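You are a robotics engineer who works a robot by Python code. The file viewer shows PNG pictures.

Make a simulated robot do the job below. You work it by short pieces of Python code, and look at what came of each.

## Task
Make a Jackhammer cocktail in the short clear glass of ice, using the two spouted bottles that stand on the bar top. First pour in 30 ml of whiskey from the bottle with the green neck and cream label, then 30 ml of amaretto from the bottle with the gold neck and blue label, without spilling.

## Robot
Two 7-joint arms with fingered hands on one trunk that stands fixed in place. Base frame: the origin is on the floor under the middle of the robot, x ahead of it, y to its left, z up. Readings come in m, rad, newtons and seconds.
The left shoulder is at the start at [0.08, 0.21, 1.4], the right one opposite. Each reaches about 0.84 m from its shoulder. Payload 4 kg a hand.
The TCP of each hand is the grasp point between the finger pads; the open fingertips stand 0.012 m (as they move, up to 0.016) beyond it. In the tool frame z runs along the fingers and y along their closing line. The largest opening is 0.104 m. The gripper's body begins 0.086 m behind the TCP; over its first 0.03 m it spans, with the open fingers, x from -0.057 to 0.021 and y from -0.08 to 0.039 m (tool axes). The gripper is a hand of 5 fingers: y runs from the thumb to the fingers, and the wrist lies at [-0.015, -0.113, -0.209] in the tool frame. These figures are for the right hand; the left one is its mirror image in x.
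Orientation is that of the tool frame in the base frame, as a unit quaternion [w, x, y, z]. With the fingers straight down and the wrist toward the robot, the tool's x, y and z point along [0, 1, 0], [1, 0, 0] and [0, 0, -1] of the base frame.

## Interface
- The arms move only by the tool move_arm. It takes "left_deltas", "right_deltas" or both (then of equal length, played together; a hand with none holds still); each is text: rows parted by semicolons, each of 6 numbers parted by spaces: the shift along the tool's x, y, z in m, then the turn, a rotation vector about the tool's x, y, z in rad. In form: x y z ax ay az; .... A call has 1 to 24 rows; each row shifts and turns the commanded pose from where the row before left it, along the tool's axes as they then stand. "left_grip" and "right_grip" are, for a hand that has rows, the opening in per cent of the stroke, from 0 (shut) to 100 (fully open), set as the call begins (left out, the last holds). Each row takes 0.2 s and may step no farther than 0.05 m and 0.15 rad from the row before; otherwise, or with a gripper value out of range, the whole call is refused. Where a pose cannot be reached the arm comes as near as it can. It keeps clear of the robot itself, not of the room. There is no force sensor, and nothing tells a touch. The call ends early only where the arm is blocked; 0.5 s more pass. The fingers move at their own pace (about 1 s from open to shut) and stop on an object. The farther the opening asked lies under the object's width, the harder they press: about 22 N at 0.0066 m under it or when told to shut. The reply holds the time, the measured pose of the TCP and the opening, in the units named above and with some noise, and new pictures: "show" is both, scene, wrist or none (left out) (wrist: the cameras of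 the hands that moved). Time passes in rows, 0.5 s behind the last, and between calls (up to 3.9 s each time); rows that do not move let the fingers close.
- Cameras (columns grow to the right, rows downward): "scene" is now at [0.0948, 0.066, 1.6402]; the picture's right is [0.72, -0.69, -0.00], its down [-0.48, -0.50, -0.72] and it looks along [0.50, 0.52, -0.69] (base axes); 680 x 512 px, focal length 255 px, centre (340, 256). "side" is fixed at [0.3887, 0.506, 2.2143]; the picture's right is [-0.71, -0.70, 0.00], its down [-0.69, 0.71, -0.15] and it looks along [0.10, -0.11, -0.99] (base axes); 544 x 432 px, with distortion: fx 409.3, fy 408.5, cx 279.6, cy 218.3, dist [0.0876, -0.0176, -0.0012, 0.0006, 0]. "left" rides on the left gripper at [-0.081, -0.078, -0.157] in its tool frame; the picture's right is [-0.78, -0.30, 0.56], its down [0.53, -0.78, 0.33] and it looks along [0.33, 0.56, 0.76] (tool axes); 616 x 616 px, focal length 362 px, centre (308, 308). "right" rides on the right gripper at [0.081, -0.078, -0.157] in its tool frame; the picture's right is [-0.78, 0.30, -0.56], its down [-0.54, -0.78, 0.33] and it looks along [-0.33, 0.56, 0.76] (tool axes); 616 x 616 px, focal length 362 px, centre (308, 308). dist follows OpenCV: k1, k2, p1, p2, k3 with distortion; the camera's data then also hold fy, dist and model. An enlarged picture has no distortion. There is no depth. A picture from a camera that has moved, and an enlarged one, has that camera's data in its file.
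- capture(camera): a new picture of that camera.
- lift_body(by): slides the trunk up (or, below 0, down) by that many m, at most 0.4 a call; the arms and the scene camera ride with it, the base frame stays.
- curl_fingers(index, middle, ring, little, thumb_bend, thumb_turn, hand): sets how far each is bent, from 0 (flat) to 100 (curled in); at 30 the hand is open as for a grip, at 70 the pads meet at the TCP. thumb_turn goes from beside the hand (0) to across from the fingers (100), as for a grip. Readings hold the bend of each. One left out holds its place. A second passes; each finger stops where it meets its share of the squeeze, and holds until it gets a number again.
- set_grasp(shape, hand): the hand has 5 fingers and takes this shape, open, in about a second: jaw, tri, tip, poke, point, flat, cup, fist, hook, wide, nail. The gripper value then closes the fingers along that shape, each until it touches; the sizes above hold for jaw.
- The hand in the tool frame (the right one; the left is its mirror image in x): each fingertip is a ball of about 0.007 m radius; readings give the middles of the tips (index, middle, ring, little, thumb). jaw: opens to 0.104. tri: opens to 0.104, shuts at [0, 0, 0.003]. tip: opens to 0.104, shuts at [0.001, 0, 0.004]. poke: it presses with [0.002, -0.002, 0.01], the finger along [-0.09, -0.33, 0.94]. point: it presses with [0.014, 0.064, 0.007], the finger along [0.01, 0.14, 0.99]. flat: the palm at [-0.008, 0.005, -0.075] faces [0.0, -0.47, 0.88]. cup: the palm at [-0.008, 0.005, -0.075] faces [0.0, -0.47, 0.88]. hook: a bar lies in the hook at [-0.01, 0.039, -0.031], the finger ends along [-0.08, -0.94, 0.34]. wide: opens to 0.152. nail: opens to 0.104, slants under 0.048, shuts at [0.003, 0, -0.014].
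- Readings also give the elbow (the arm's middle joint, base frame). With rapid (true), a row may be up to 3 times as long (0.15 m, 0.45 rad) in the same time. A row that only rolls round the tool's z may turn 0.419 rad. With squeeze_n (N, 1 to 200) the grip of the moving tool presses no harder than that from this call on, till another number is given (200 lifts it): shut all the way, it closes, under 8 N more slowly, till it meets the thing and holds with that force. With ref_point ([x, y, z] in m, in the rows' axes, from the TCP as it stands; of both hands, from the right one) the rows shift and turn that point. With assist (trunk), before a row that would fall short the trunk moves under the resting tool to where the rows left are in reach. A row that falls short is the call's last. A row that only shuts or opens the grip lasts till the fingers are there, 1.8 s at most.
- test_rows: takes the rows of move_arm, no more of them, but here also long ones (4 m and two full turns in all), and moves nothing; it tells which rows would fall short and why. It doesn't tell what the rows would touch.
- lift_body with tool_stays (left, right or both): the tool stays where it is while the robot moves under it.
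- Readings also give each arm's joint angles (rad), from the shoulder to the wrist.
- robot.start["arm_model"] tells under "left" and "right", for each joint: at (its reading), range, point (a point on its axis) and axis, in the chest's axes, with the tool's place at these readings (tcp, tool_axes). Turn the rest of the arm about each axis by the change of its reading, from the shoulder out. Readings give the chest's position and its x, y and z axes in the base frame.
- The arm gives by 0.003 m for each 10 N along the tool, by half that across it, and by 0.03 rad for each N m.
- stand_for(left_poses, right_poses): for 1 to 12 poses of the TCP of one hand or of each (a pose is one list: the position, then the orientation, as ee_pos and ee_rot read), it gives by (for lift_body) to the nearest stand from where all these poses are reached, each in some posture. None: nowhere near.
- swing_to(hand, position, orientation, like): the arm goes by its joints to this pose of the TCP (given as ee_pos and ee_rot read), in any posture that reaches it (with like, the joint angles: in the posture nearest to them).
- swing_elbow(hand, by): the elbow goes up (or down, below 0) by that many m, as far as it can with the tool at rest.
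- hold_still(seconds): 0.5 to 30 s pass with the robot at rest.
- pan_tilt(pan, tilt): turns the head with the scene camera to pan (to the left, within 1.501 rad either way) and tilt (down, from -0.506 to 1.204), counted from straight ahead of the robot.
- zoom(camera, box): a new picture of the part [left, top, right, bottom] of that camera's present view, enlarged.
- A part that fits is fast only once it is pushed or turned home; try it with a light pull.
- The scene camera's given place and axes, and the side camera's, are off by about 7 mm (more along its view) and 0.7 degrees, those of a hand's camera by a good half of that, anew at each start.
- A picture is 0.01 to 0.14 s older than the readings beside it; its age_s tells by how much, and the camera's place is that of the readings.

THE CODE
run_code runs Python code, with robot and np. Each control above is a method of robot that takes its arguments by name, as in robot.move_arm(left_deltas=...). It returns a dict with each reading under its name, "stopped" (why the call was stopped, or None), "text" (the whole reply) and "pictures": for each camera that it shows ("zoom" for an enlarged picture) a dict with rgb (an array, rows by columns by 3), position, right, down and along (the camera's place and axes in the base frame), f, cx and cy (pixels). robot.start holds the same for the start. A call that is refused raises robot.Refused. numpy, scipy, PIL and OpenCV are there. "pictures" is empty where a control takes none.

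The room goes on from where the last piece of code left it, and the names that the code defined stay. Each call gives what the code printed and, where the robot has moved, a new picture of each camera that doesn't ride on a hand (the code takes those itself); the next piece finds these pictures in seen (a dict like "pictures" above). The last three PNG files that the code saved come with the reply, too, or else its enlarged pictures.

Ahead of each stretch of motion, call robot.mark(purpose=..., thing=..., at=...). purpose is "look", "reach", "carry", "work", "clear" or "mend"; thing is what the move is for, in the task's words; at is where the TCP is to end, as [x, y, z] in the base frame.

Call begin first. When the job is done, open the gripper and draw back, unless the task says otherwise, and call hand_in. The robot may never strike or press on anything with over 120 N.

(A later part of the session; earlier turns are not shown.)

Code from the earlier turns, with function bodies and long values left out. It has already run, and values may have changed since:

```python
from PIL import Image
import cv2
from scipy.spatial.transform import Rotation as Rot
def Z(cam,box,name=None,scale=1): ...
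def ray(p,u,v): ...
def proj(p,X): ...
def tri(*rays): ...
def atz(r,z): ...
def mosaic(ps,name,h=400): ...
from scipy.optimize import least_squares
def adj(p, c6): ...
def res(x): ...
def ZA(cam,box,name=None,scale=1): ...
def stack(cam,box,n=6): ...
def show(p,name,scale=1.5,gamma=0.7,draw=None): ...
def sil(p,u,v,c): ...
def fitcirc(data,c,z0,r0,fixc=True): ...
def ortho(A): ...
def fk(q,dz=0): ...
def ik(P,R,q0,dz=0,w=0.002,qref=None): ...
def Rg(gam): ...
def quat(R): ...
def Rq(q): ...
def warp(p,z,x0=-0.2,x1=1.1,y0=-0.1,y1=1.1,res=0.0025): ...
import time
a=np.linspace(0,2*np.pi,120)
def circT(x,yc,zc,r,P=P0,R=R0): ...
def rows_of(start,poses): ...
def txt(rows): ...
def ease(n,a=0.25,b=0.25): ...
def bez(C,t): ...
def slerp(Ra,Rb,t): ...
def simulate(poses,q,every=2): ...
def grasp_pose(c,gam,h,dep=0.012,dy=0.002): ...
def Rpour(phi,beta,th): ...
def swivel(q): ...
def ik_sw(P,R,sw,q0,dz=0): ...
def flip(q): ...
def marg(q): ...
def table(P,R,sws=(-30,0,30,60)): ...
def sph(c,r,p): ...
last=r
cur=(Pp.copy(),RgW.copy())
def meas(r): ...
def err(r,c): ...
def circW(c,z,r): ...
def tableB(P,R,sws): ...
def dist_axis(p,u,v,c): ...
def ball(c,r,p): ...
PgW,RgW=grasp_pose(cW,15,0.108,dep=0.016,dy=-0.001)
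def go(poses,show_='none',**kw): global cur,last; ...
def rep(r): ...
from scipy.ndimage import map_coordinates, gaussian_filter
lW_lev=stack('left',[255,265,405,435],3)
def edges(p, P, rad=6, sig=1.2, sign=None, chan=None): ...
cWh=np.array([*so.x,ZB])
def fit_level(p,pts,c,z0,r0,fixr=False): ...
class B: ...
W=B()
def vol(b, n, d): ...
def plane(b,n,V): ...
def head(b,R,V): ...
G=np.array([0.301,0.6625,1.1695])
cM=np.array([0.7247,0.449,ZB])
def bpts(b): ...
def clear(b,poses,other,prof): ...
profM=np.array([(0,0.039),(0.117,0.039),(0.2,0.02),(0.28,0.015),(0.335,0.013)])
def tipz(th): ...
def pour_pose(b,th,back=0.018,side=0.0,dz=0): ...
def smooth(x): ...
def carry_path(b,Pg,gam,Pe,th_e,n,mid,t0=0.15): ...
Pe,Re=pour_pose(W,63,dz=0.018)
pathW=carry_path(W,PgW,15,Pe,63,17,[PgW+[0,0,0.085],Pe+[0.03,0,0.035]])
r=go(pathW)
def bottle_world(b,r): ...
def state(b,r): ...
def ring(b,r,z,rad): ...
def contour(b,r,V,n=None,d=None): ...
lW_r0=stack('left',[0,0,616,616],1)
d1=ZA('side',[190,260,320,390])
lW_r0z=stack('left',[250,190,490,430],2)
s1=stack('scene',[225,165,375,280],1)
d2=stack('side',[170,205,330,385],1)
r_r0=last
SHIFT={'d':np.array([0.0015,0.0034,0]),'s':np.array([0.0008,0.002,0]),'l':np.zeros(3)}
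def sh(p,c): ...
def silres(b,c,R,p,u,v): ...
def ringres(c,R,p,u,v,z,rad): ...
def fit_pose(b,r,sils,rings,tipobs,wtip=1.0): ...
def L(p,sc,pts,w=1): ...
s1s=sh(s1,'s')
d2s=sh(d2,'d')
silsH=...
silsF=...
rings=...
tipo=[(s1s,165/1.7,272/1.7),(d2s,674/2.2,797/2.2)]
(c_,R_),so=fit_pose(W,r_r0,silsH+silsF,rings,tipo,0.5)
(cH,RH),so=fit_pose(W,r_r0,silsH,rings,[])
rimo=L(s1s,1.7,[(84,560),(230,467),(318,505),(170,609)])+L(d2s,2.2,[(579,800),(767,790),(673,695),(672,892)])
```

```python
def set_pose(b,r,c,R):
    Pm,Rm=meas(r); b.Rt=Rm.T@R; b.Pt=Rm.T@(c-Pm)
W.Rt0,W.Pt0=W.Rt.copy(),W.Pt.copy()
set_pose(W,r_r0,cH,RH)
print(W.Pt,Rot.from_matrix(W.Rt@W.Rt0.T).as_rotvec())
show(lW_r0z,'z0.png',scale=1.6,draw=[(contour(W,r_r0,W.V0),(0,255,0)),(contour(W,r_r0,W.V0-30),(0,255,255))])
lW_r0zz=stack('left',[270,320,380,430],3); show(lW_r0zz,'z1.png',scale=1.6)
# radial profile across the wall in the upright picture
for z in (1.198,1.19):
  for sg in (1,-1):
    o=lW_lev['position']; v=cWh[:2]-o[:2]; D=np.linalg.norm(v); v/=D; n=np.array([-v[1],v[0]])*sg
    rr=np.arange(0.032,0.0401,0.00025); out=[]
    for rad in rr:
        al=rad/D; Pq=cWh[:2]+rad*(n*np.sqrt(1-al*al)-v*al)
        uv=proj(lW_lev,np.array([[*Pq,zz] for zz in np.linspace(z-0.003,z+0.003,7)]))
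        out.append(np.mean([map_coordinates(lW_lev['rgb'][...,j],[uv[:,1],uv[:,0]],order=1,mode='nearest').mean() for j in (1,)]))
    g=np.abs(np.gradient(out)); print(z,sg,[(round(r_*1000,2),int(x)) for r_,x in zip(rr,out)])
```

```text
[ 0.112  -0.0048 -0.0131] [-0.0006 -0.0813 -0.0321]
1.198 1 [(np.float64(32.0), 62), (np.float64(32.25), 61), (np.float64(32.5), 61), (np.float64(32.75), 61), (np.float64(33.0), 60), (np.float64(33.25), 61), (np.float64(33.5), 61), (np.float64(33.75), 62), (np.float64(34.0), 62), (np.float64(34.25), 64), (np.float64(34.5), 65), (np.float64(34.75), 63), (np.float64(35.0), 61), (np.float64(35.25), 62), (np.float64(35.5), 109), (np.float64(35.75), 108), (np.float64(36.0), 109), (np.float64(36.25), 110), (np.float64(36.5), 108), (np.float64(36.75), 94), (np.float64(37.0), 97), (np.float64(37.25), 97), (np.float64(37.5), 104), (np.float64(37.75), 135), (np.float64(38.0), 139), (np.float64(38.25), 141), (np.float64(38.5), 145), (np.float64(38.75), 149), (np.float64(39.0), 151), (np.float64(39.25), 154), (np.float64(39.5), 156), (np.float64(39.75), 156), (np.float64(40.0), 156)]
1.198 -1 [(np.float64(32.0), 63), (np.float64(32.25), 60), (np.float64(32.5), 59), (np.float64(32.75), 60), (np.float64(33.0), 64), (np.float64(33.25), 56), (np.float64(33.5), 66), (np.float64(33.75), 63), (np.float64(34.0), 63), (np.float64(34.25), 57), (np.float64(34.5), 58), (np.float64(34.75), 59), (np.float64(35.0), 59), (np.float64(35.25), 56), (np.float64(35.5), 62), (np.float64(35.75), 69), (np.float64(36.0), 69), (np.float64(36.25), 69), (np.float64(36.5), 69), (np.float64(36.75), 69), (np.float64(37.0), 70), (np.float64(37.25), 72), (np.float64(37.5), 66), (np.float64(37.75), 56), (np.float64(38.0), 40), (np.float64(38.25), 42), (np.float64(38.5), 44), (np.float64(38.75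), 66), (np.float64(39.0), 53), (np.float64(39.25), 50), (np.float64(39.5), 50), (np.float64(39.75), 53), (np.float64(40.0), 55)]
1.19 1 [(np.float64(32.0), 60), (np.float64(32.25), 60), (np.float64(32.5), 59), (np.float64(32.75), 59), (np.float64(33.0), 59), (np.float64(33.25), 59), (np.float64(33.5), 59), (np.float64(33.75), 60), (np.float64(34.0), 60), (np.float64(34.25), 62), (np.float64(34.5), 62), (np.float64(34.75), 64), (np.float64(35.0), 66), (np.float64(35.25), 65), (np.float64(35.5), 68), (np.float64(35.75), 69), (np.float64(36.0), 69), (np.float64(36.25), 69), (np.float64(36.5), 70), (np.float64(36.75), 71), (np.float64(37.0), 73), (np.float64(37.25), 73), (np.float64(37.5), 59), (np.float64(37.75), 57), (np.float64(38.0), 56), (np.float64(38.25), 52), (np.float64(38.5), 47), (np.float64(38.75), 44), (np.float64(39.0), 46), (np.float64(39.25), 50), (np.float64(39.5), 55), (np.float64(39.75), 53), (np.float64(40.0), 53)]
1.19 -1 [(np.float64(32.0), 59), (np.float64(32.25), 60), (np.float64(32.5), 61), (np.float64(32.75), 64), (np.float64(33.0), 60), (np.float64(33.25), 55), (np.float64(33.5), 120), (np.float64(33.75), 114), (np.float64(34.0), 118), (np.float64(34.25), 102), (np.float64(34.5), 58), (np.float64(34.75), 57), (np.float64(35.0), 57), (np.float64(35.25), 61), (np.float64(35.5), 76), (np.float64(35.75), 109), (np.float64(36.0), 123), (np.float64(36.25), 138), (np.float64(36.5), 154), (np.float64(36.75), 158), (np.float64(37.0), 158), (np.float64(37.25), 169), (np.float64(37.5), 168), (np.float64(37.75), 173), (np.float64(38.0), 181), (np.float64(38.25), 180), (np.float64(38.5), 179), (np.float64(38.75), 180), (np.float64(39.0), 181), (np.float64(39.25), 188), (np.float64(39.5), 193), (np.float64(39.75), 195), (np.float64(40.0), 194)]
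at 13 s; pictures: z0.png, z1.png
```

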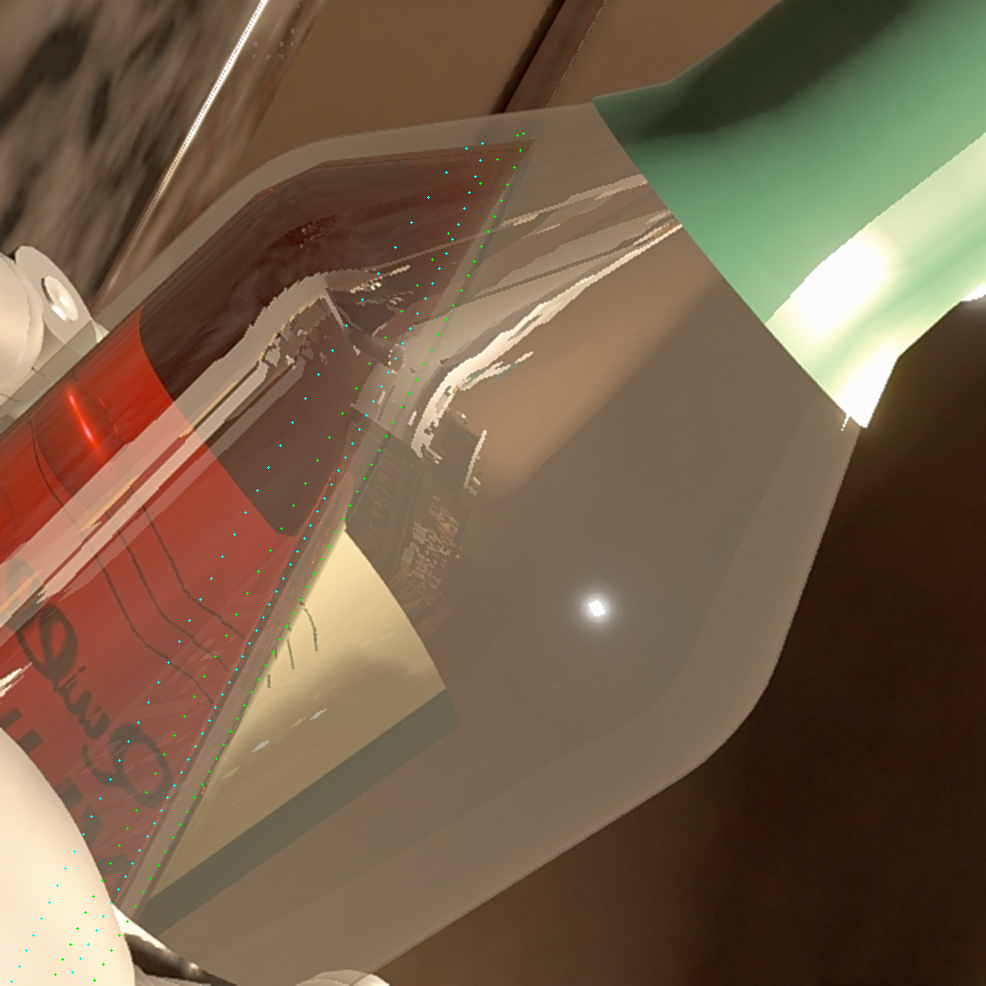

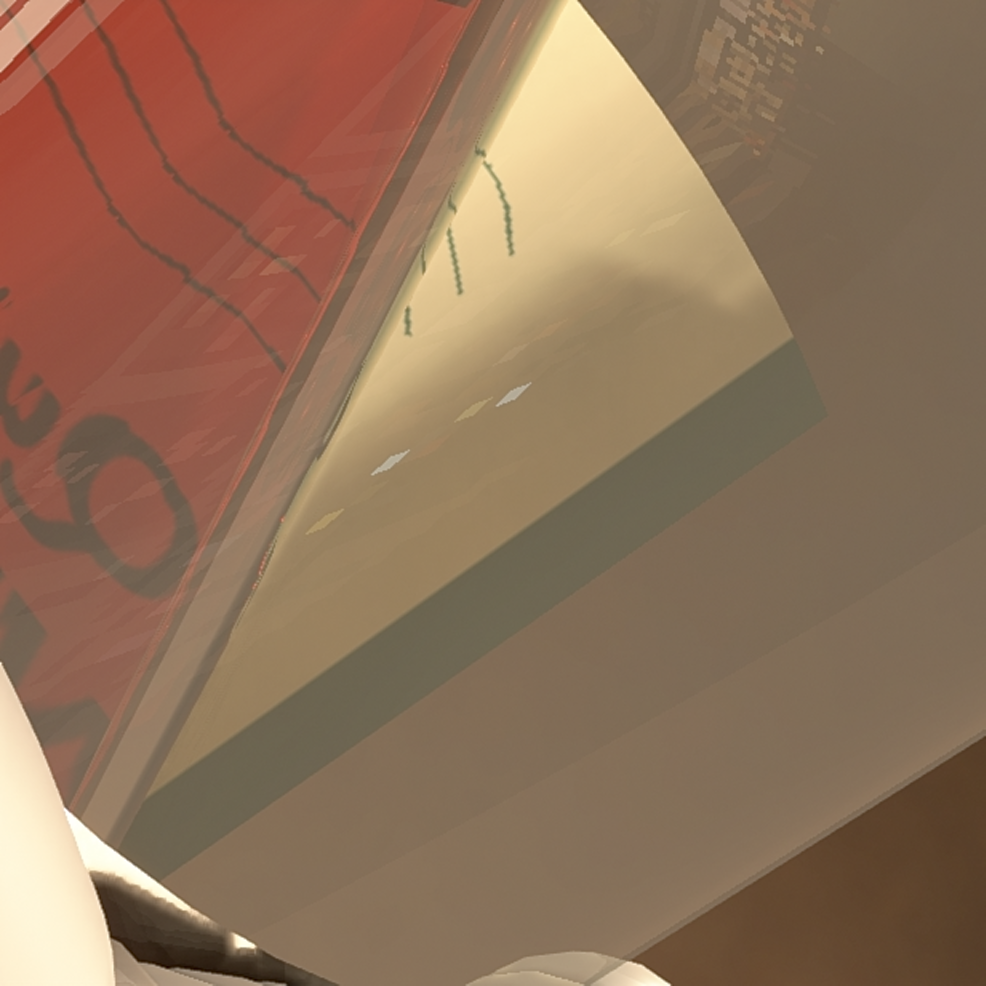

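```python
set_pose(W,r_r0,(c_+cH)/2,slerp(R_,RH,0.5)); W.off=4.6
def tipz(th): return np.interp(th,[60,67.6,72,80,88,95,100,120],[0.145,0.112,0.087,0.047,0.027,0.023,0.022,0.022])
def pour_pose(b,th,back=0.020,side=0.0,dz=0):
    f=np.radians(b.az); R=Rpour(b.phi,b.beta,th-b.off)
    tip=G+np.array([-back*np.cos(f)-side*np.sin(f),-back*np.sin(f)+side*np.cos(f),tipz(th)+dz])
    return tip-R@(b.Pt+b.Rt@b.tip),R
W.az=157
def seq(th_ready,ups,top,nh): return ups+[top]*(1+nh)+ups[::-1]+[th_ready]
def teff(b,ths,V,th0,href=None):
    tt=np.arange(0,len(ths)*0.2,0.01); th=np.interp(tt,np.arange(len(ths)+1)*0.2,[th0]+ths)
    grid=np.arange(70,121,2.); hh=[head(b,Rpour(b.phi,b.beta,g-b.off),V) for g in grid]
    h=np.maximum(np.interp(th,grid,hh),0); h100=np.interp(max(ths),grid,hh)
    return dict(sqrt=(np.sqrt(h/h100).sum()*0.01).round(2),const=((h>0).sum()*0.01).round(2),lin=((h/h100).sum()*0.01).round(2),h=round(h100,4))
ths=seq(67.6,[72,80,88,95.5],100,3); print(ths,teff(W,ths,W.V0,67.6))
path=[pour_pose(W,t) for t in ths]
cl=clear(W,path,cM,profM); print(np.c_[ths,[p for p,_ in path],cl,[np.degrees(np.arccos((R@W.Rt)[2,2])) for _,R in path]])
assert cl[:,0].min()>0.018 and cl[:,2].min()>0.012
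print(robot.test_rows(left_deltas=txt(rows_of(cur,path)))['text'])
robot.mark(purpose='work',thing='pour 30 ml of whiskey into the glass',at=[float(v) for v in path[-1][0]])
t_prev=last['time']
r=go(path); rep(r); print(r['left_fingertips'],r['time']-t_prev); r_r1=r
```

```text
[72, 80, 88, 95.5, 100, 100, 100, 100, 95.5, 88, 80, 72, 67.6] {'sqrt': np.float64(1.28), 'const': np.float64(1.57), 'lin': np.float64(1.13), 'h': np.float64(0.0587)}
[[ 72.       0.5195   0.578    1.2124   0.0342   0.0919   0.0721  72.2824]
 [ 80.       0.5231   0.5761   1.2024   0.0272   0.0877   0.0466  80.2721]
 [ 88.       0.5229   0.5762   1.2127   0.0371   0.0888   0.027   88.2623]
 [ 95.5      0.5194   0.578    1.2367   0.0624   0.0901   0.0229  95.7532]
 [100.       0.5158   0.58     1.2524   0.0797   0.0976   0.022  100.2477]
 [100.       0.5158   0.58     1.2524   0.0797   0.0976   0.022  100.2477]
 [100.       0.5158   0.58     1.2524   0.0797   0.0976   0.022  100.2477]
 [100.       0.5158   0.58     1.2524   0.0797   0.0976   0.022  100.2477]
 [ 95.5      0.5194   0.578    1.2367   0.0624   0.0901   0.0229  95.7532]
 [ 88.       0.5229   0.5762   1.2127   0.0371   0.0888   0.027   88.2623]
 [ 80.       0.5231   0.5761   1.2024   0.0272   0.0877   0.0466  80.2721]
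 [ 72.       0.5195   0.578    1.2124   0.0342   0.0919   0.0721  72.2824]
 [ 67.6      0.5159   0.5799   1.2212   0.042    0.0975   0.0909  67.8884]]
every row is in reach
left fingertips at the last pose, as now bent (base frame): [[0.513, 0.611, 1.2], [0.526, 0.604, 1.193], [0.537, 0.596, 1.181], [0.541, 0.586, 1.165], [0.519, 0.555, 1.25]]
t 15.9 stopped None pos [0.5162, 0.5809, 1.2223] err [0.0003 0.001  0.0011] [-0.0013  0.0086  0.0017] w 0.0577 
 q [ 1.283  1.199 -1.969  1.482 -0.438 -1.442 -1.641] sw 91 el [0.1431, 0.4879, 1.293] chest [0.0046, 0.0026, 1.3963] bend [47.0, 47.0, 46.0, 42.0, 49.0, 100.0]
[[-0.0061, 0.0371, 0.0041], [0.0114, 0.0371, 0.004], [0.0268, 0.0389, 0.0009], [0.0421, 0.0456, -0.0132], [0.0009, -0.0384, 0.0034]] 3.0999999999999996
at 16 s; pictures: scene, side
```

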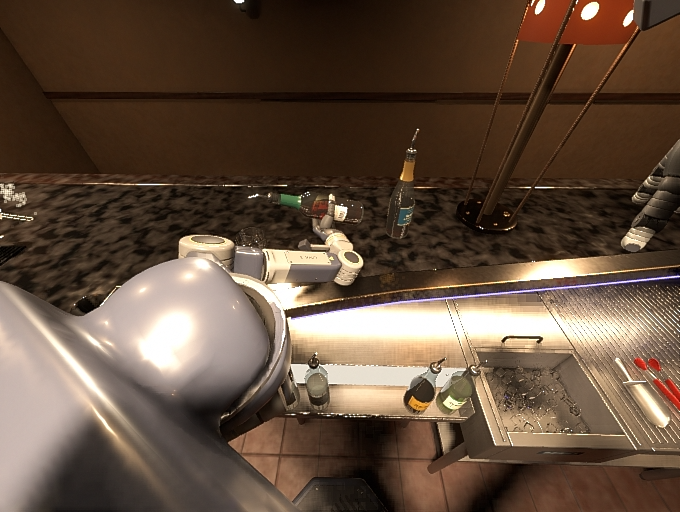

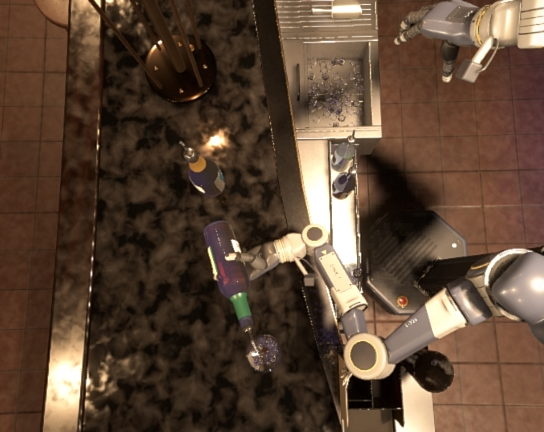

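```python
lW_r1z=stack('left',[250,190,490,430],2); lW_r1=stack('left',[0,0,616,616],1); lW_r1zz=stack('left',[270,320,380,430],3)
show(lW_r1z,'z0.png',scale=1.6)
s2=stack('scene',[225,165,375,280],1); show(s2,'z1.png',scale=1.7)
d3=stack('side',[215,300,315,390],2); show(d3,'z2.png',scale=1.8)
```

```text
at 21 s; pictures: z0.png, z1.png, z2.png
```

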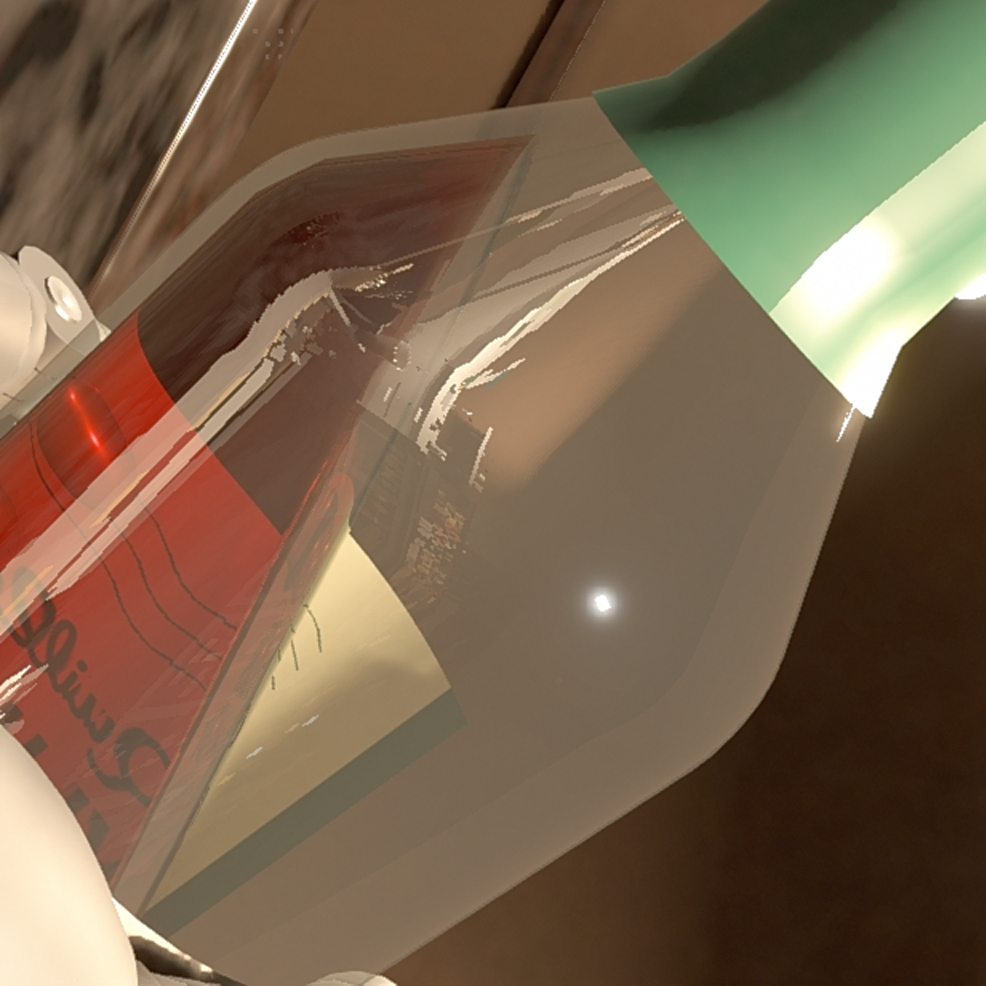

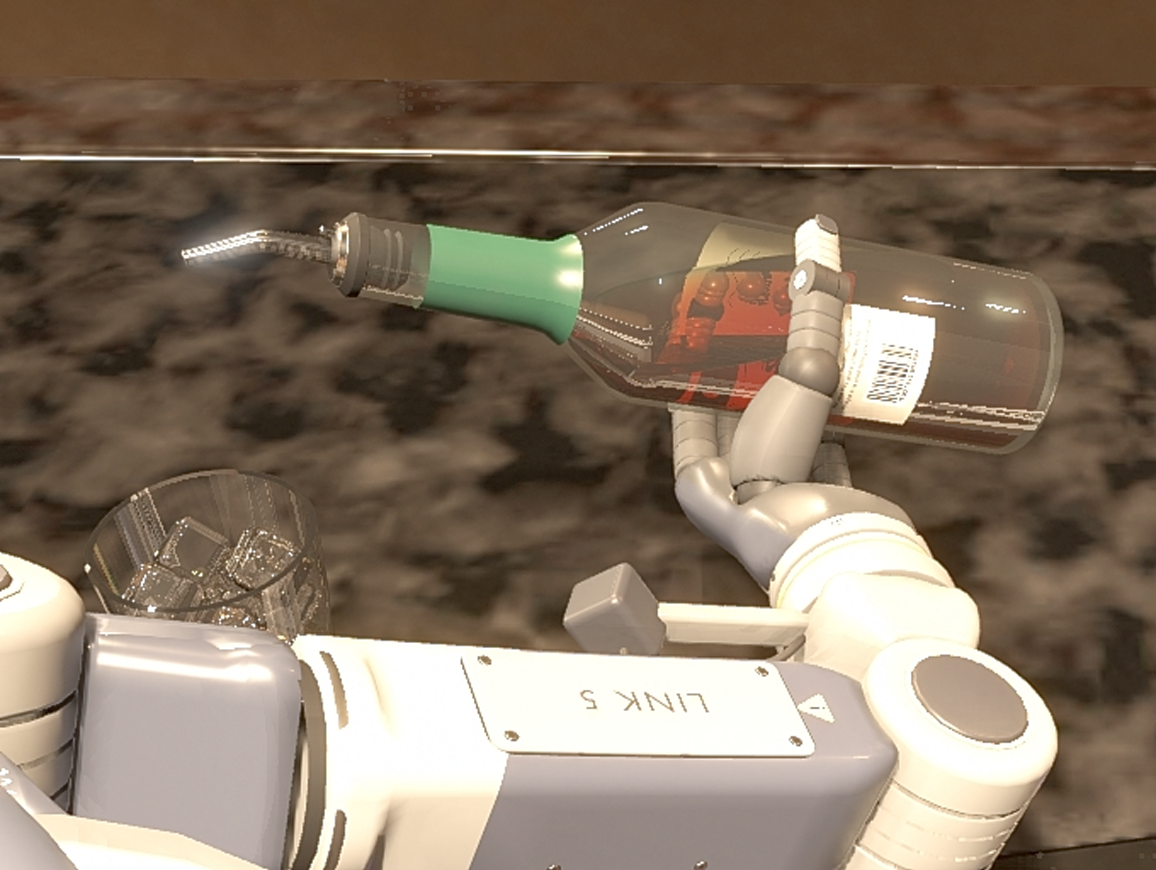

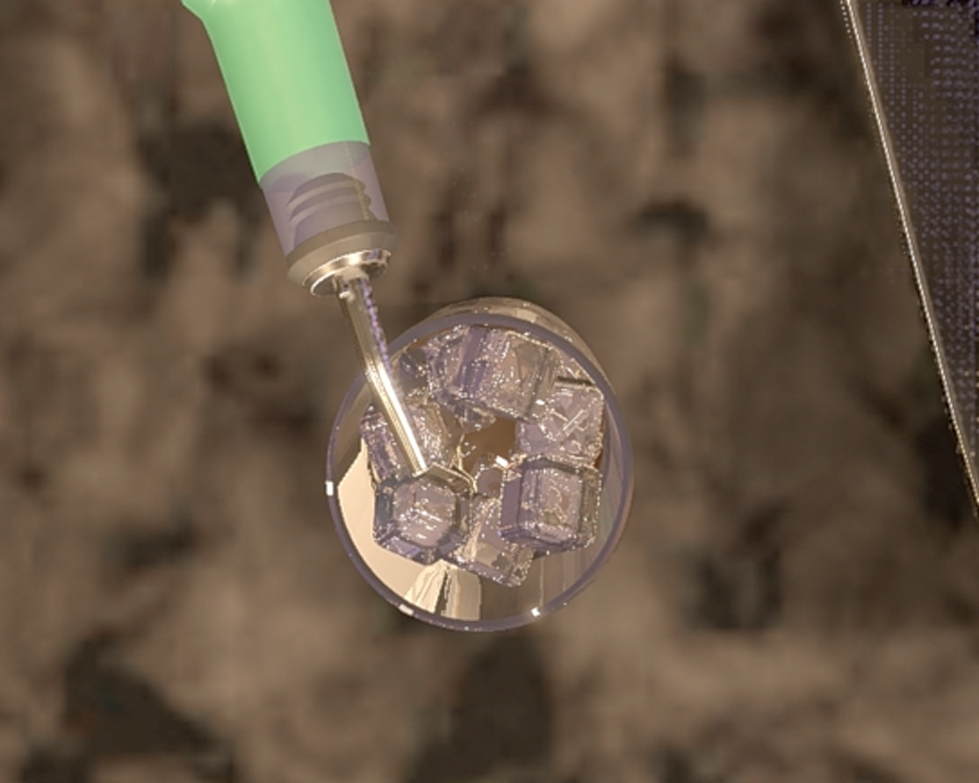

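```python
def silcurve(b,c,R,p,zs,sg):
    o=R.T@(p['position']-c); rr=np.interp(zs,*b.outer.T); dr=(np.interp(zs+0.0005,*b.outer.T)-np.interp(zs-0.0005,*b.outer.T))/0.001
    D=np.hypot(o[0],o[1]); a0=np.arctan2(o[1],o[0]); cs=np.clip((rr+dr*(o[2]-zs))/D,-1,1); an=a0+sg*np.arccos(cs)
    return c+np.stack([rr*np.cos(an),rr*np.sin(an),zs],1)@R.T
def nearring(c,R,p,z,rad,span=1.2,n=25):
    o=R.T@(p['position']-c); an=np.arctan2(o[1],o[0])+np.linspace(-span,span,n)
    return c+np.stack([rad*np.cos(an),rad*np.sin(an),np.full(n,z)],1)@R.T
def inside(p,e,m=6): h,w=p['rgb'].shape[:2]; return (e[:,0]>m)&(e[:,0]<w-m)&(e[:,1]>m)&(e[:,1]<h-m)
def auto_pose(b,r,views,c,R,rad=8,ringspec=(),verbose=True):
    # views: list of (picture, [(side, z0, z1)...], [ring indices])
    for it,rd in enumerate((rad,4,3)):
        sils=[];rings=[]
        for p,segs,ri,w in views:
            for sg,z0,z1 in segs:
                e=edges(p,silcurve(b,c,R,p,np.linspace(z0,z1,max(4,int((z1-z0)/0.003))),sg),rad=rd*max(0.5,p['f']/928),sig=0.9); e=e[inside(p,e)&(e[:,2]>1.5)]
                sils+=[(p,u,v,w) for u,v,_,_ in e]
            for i in ri:
                z,ra=ringspec[i]; e=edges(p,nearring(c,R,p,z,ra,n=14),rad=rd*max(0.5,p['f']/928),sig=0.9); e=e[inside(p,e)&(e[:,2]>1.5)]
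                rings+=[(p,u,v,z,ra,w) for u,v,_,_ in e]
        piv=c+R[:,2]*0.17; c0,R0_=c,R
        def pose(x):
            D=Rot.from_rotvec(x[3]*R0_[:,0]+x[4]*R0_[:,1]).as_matrix(); return piv+x[:3]+D@(c0-piv),D@R0_
        def f(x):
            cc,RR=pose(x); return np.array([w*silres(b,cc,RR,p,u,v) for p,u,v,w in sils]+[w*ringres(cc,RR,p,u,v,z,ra) for p,u,v,z,ra,w in rings])
        def J(x):
            f0=f(x); st=[1e-4]*3+[1e-3]*2
            return np.stack([(f(x+np.eye(5)[k]*st[k])-f0)/st[k] for k in range(5)],1)
        so=least_squares(f,np.zeros(5),jac=J,x_scale=[1e-3]*3+[1e-2]*2,loss='soft_l1',f_scale=0.0002,max_nfev=8)
        c,R=pose(so.x)
    if verbose: print('pose n',len(so.fun),'med',np.median(np.abs(so.fun)).round(5),'tilt',np.degrees(np.arccos(R[2,2])).round(2),'az',np.degrees(np.arctan2(R[1,2],R[0,2])).round(2),'tip-G',c+R@b.tip-G)
    return c,R,sils,rings,so.fun
W.outer=np.array([(0,0.033),(0.004,0.0374),(0.164,0.0374),(0.167,0.037),(0.1765,0.0327),(0.1875,0.0245),(0.1953,0.0197),(0.2012,0.0165),(0.22,0.0154),(0.249,0.0147),(0.275,0.0147)])
W.rings=[(0.1953,0.0197),(0.249,0.0147)]
def viewsW(pz,pf): return [(pz,[(1,0.135,0.163),(-1,0.135,0.163),(1,0.178,0.192),(-1,0.178,0.192)],[0],1),(pf,[(1,0.208,0.245),(-1,0.208,0.245),(W.sb,0.02,0.06)],[1],0.6)]
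c0_,R0_=bottle_world(W,r_r0)
print([proj(lW_r0,silcurve(W,c0_,R0_,lW_r0,np.array([0.02,0.06]),sg))*1.5 for sg in(1,-1)])
W.sb=1 if proj(lW_r0,silcurve(W,c0_,R0_,lW_r0,np.array([0.03]),1))[0,1]>proj(lW_r0,silcurve(W,c0_,R0_,lW_r0,np.array([0.03]),-1))[0,1] else -1
t=time.time()
A0=auto_pose(W,r_r0,viewsW(lW_r0z,lW_r0),cH,RH,ringspec=W.rings)
def carry_over(c,R,p_old,p_new):
    Ao=np.stack([p_old[k] for k in('right','down','along')],1); An=np.stack([p_new[k] for k in('right','down','along')],1); D=An@Ao.T
    return p_new['position']+D@(c-p_old['position']),D@R
print(lW_r1z['position'],lW_r1['position'],lW_r1zz['position'])
A1=auto_pose(W,r_r1,viewsW(lW_r1z,lW_r1),*carry_over(A0[0],A0[1],lW_r0z,lW_r1z),rad=11,ringspec=W.rings)
print(time.time()-t)
def showfit(p,A,name,scale=1.6,extra=None):
    im=(np.clip(p['rgb']/255.,0,1)**0.7*255).astype(np.uint8); im=cv2.resize(im,None,fx=scale,fy=scale,interpolation=cv2.INTER_CUBIC)
    for t,rs_ in zip(A[2]+A[3],A[4]):
        if t[0] is p: cv2.circle(im,(int((t[1]+.5)*scale),int((t[2]+.5)*scale)),2,(0,255,0) if abs(rs_)<0.0003 else (255,0,0),-1)
    if extra is not None:
        for u,v in extra: cv2.circle(im,(int((u+.5)*scale),int((v+.5)*scale)),2,(0,255,255),-1)
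    Image.fromarray(im).save(name)
showfit(lW_r1z,A1,'z0.png'); showfit(lW_r1,A1,'z1.png'); show(lW_r1zz,'z2.png',scale=1.6)
```

```text
[array([[304.1513, 768.6263],
       [375.0947, 723.9023]]), array([[191.305 , 608.2997],
       [250.9158, 552.1574]])]
pose n 91 med 0.0001 tilt 67.71 az 154.99 tip-G [ 0.0075 -0.0186  0.114 ]
[0.3585 0.4718 1.2295] [0.3585 0.4718 1.2295] [0.3585 0.4718 1.2295]
pose n 91 med 0.0001 tilt 68.59 az 154.76 tip-G [ 0.0183 -0.0069  0.1103]
7.3689656257629395
at 21 s; pictures: z0.png, z1.png, z2.png
```

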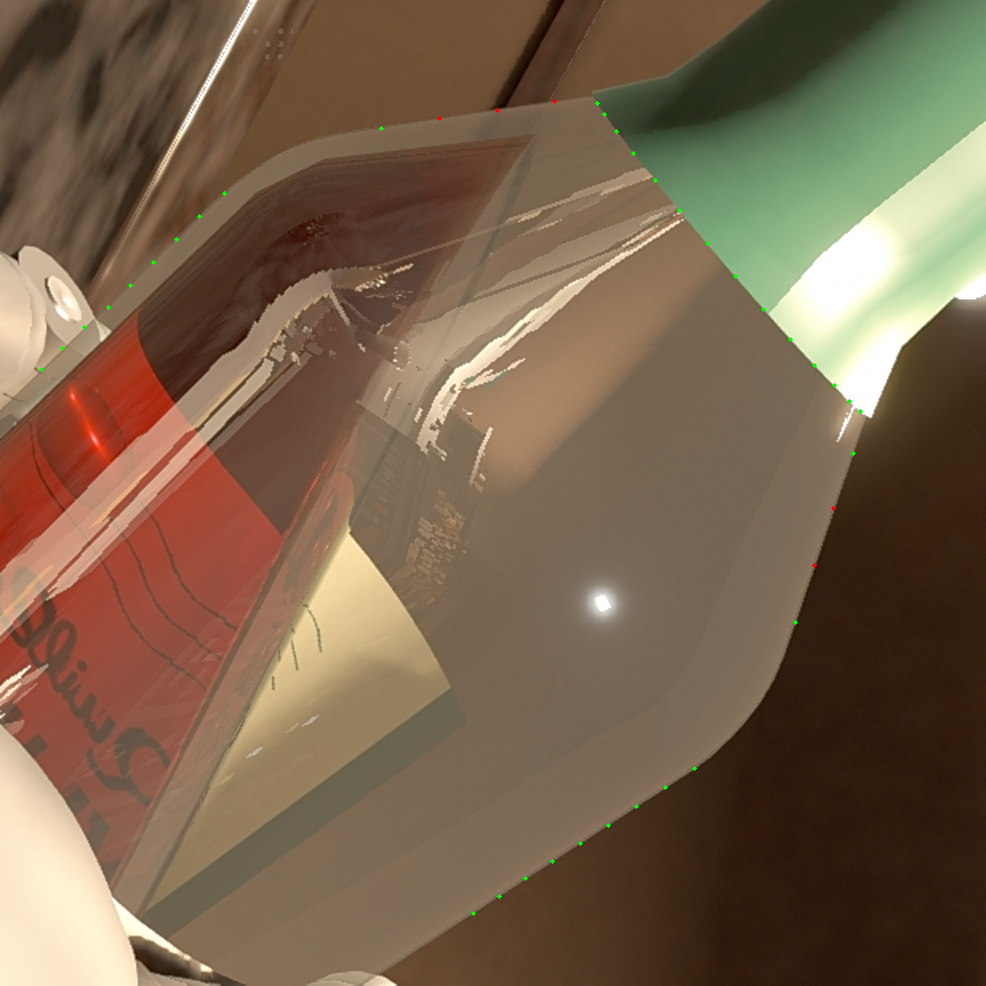

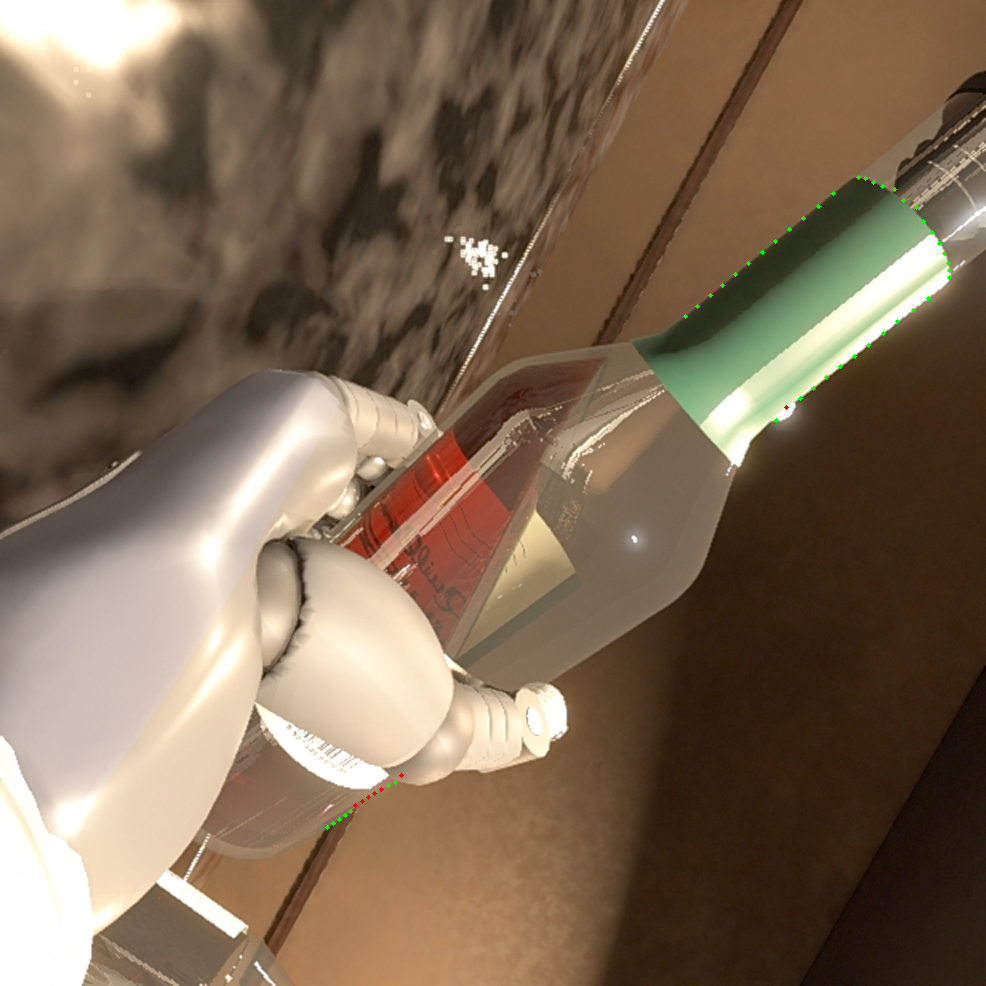

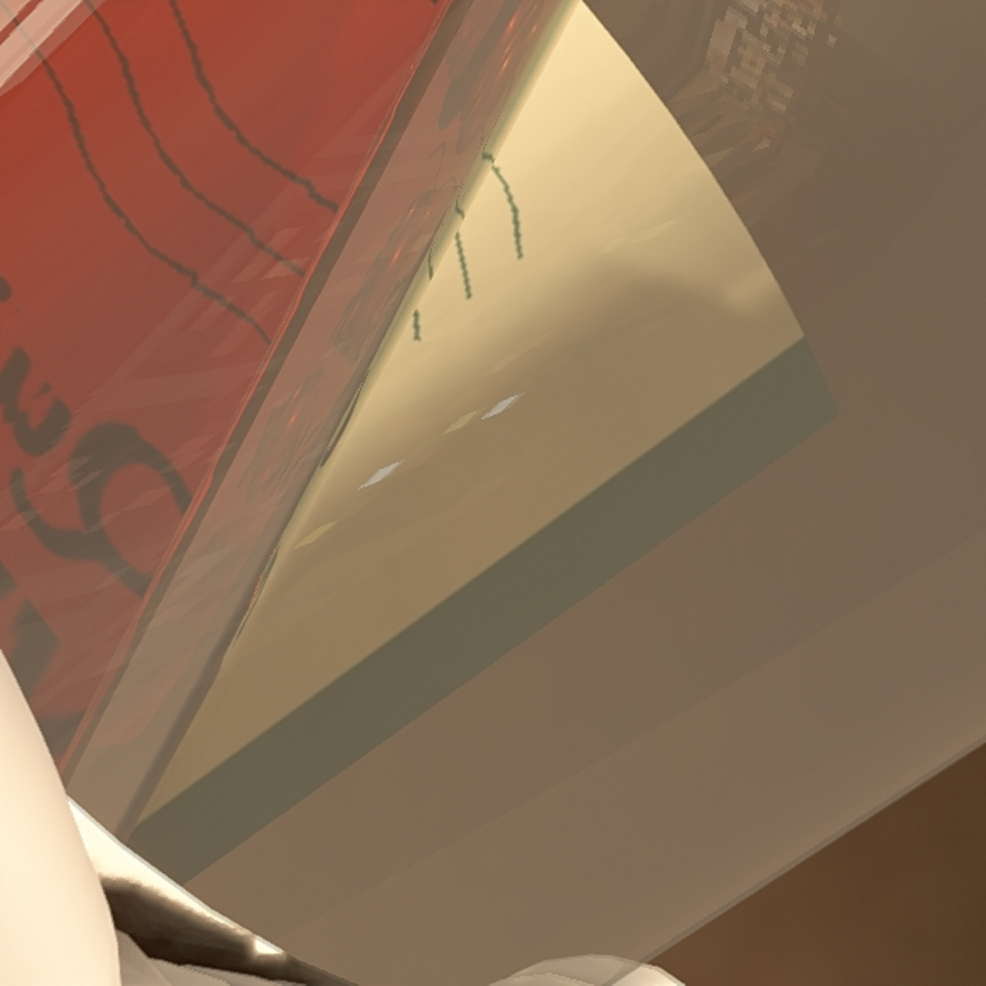

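```python
def wallpt(b,c,R,p,u,v,far):
    o,d=ray(p,u,v); o=R.T@(o-c); d=R.T@d
    t0=-(o[:2]@d[:2])/(d[:2]@d[:2]); t=t0+np.linspace(-0.07,0.07,2801); Q=o+t[:,None]*d
    g=np.hypot(Q[:,0],Q[:,1])-np.interp(Q[:,2],*b.prof.T); idx=np.where(g<0)[0]
    if len(idx)==0: return Q[np.argmin(g)]
    return Q[idx[-1] if far else idx[0]]
def line_edges(p,pts,sc,chan,rad=3,n=24):
    pts=np.array(pts)/sc; tt=np.linspace(0,1,n); cum=np.r_[0,np.cumsum(np.linalg.norm(np.diff(pts,axis=0),axis=1))]; cum/=cum[-1]
    uv=np.stack([np.interp(tt,cum,pts[:,0]),np.interp(tt,cum,pts[:,1])],1)
    return uv
def fit_plane(b,A,near,far,label=''):
    c,R=A[:2]
    N=np.array([wallpt(b,c,R,p,u,v,False) for p,u,v,_ in near]); F=np.array([wallpt(b,c,R,p,u,v,True) for p,u,v,_ in far]).reshape(-1,3)
    Q=np.vstack([N,F]); m=Q.mean(0); n=np.linalg.svd(Q-m)[2][2]; n0=R.T@[0,0,1.]; n*=np.sign(n@n0)
    out=dict(free=vol(b,n,n@m),ang=np.degrees(np.arccos(n@n0)),tilt=np.degrees(np.arccos(n[2])),rms=((Q-m)@n).std()*1000,near=vol(b,n0,(N@n0).mean()))
    if len(F): out['far']=vol(b,n0,(F@n0).mean()); out['mean']=(out['near']+out['far'])/2
    print(label,{k:round(float(v),2) for k,v in out.items()}); return out
m0=fit_plane(W,A0,L(lW_r0zz,1.6,[(475,10),(358,230),(290,368),(200,552),(110,737),(75,810)]),L(lW_r0zz,1.6,[(568,8),(480,150),(365,368),(320,458),(230,638),(148,798),(122,845)]),'before')
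m1=fit_plane(W,A1,L(lW_r1zz,1.6,[(445,3),(338,210),(270,342),(190,503),(152,585),(65,775)]),L(lW_r1zz,1.6,[(578,5),(487,155),(365,385),(322,466),(237,640),(140,820)]),'after 1')
print(W.V0)
s3=stack('scene',[228,218,280,258],2); show(s3,'z0.png',scale=1.4)
d4=stack('side',[238,328,290,380],2); show(d4,'z1.png',scale=1.6)
```

```text
before {'free': 494.04, 'ang': 1.26, 'tilt': 67.23, 'rms': 0.22, 'near': 499.11, 'far': 490.4, 'mean': 494.76}
after 1 {'free': 485.79, 'ang': 0.62, 'tilt': 67.98, 'rms': 0.23, 'near': 483.51, 'far': 488.11, 'mean': 485.81}
485.4220201969577
at 21 s; pictures: z0.png, z1.png
```

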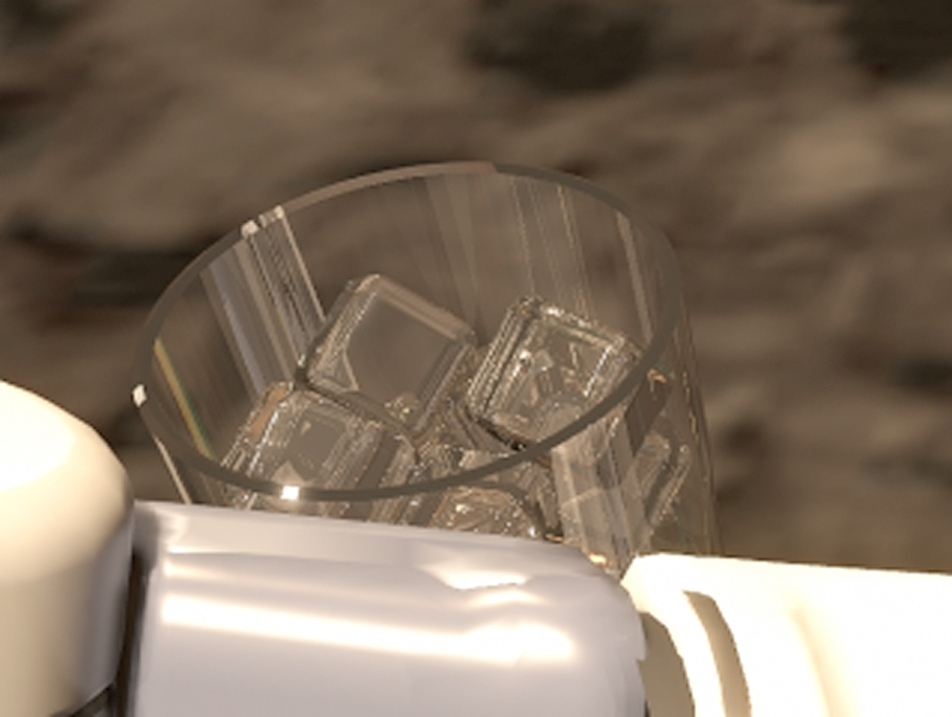

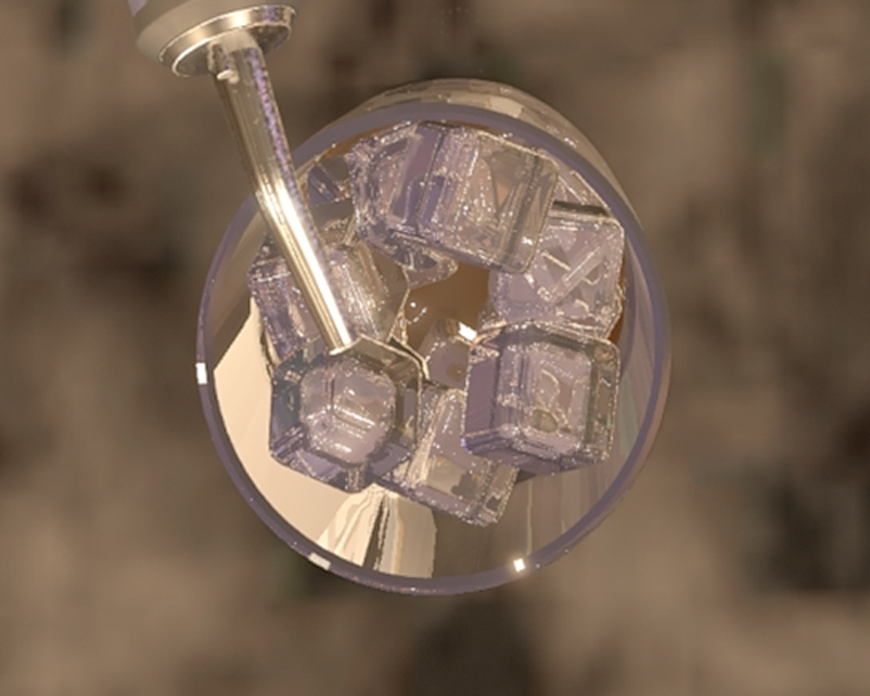

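```python
d5=stack('side',[170,205,330,385],2)
A_=d2['rgb'][235:435,200:430]; B_=d5['rgb'][235:435,200:430]
df=np.clip(np.abs(gaussian_filter(A_-B_,(1,1,0)))*6,0,255)
Image.fromarray(np.hstack([A_,B_,df]).astype(np.uint8)).resize((1380,400),Image.LANCZOS).save('z0.png')
set_pose(W,r_r1,A1[0],A1[1]); print(Rot.from_matrix(W.Rt@W.Rt0.T).as_rotvec(),W.Pt)
print('tip tri',tri(ray(sh(s2,'s'),182/1.7,257/1.7),ray(sh(d4,'d'),342/1.6,347/1.6))[0]-G)
```

```text
[-0.0004 -0.1008 -0.0473] [ 0.1121 -0.006  -0.0093]
tip tri [ 0.0202 -0.0063  0.1148]
at 21 s; pictures: z0.png
```

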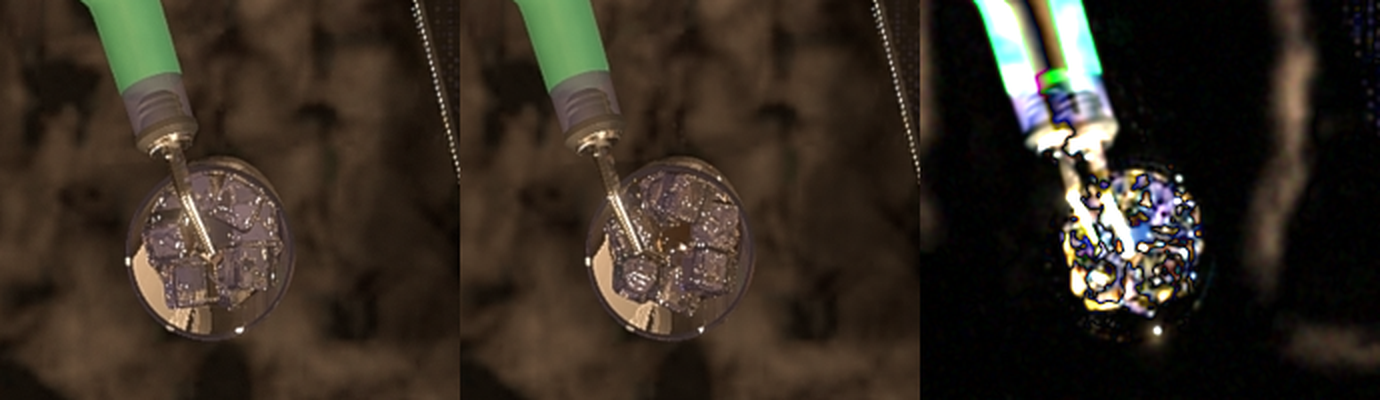

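```python
set_pose(W,r_r1,A1[0]+[0.001,0.0003,0.002],A1[1])
ths=seq(67.6,[72,80,88,95.5],100,11); print(teff(W,ths,W.V0-18,67.6))
path=[pour_pose(W,t) for t in ths]
cl=clear(W,path,cM,profM); print(cl.min(0))
assert cl[:,0].min()>0.018 and cl[:,2].min()>0.012
t_prev=last['time']
r=go(path); rep(r); print(r['left_fingertips'],r['time']-t_prev); r_r2=r
```

```text
{'sqrt': np.float64(2.91), 'const': np.float64(3.21), 'lin': np.float64(2.75), 'h': np.float64(0.0616)}
[0.0295 0.0884 0.022 ]
t 25.3 stopped None pos [0.5163, 0.5801, 1.2235] err [ 0.0007  0.0006 -0.0001] [-0.0027  0.0054 -0.0011] w 0.0582 
 q [ 1.286  1.211 -1.976  1.496 -0.428 -1.449 -1.634] sw 92 el [0.1422, 0.4886, 1.2975] chest [0.0055, 0.0037, 1.3946] bend [48.0, 47.0, 46.0, 42.0, 48.0, 100.0]
[[-0.0064, 0.0359, 0.0044], [0.0114, 0.0371, 0.004], [0.028, 0.0389, -0.0003], [0.0421, 0.0456, -0.0132], [0.0009, -0.0384, 0.0034]] 9.4
at 25 s; pictures: scene, side
```

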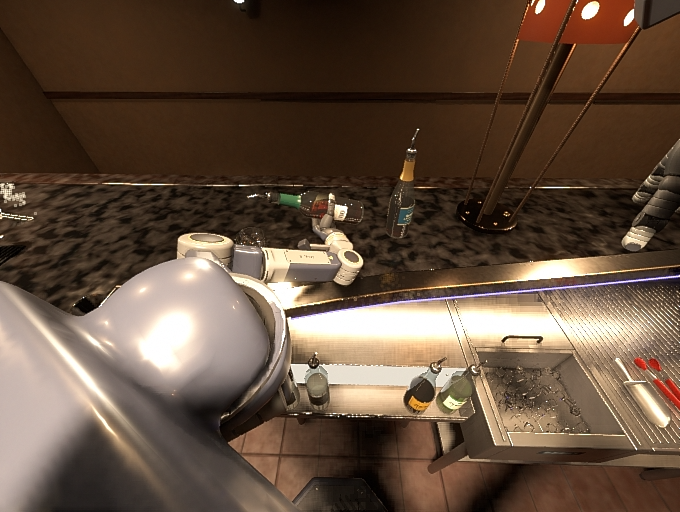

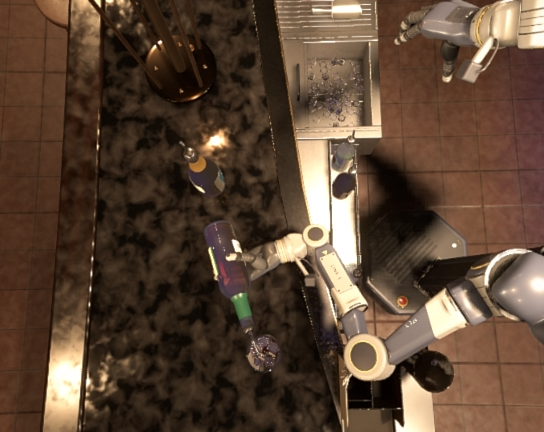

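```python
d6=stack('side',[215,300,315,390],3); s4=stack('scene',[225,165,375,280],1)
lW_r2z=stack('left',[250,190,490,430],2); lW_r2=stack('left',[0,0,616,616],1); lW_r2zz=stack('left',[270,320,380,430],3)
A2=auto_pose(W,r_r2,viewsW(lW_r2z,lW_r2),*carry_over(A1[0],A1[1],lW_r1z,lW_r2z),rad=11,ringspec=W.rings)
showfit(lW_r2z,A2,'z0.png'); show(d6,'z1.png',scale=1.6); show(lW_r2zz,'z2.png',scale=1.6)
```

```text
pose n 91 med 0.00011 tilt 68.17 az 154.32 tip-G [ 0.018  -0.0069  0.1146]
at 28 s; pictures: z0.png, z1.png, z2.png
```

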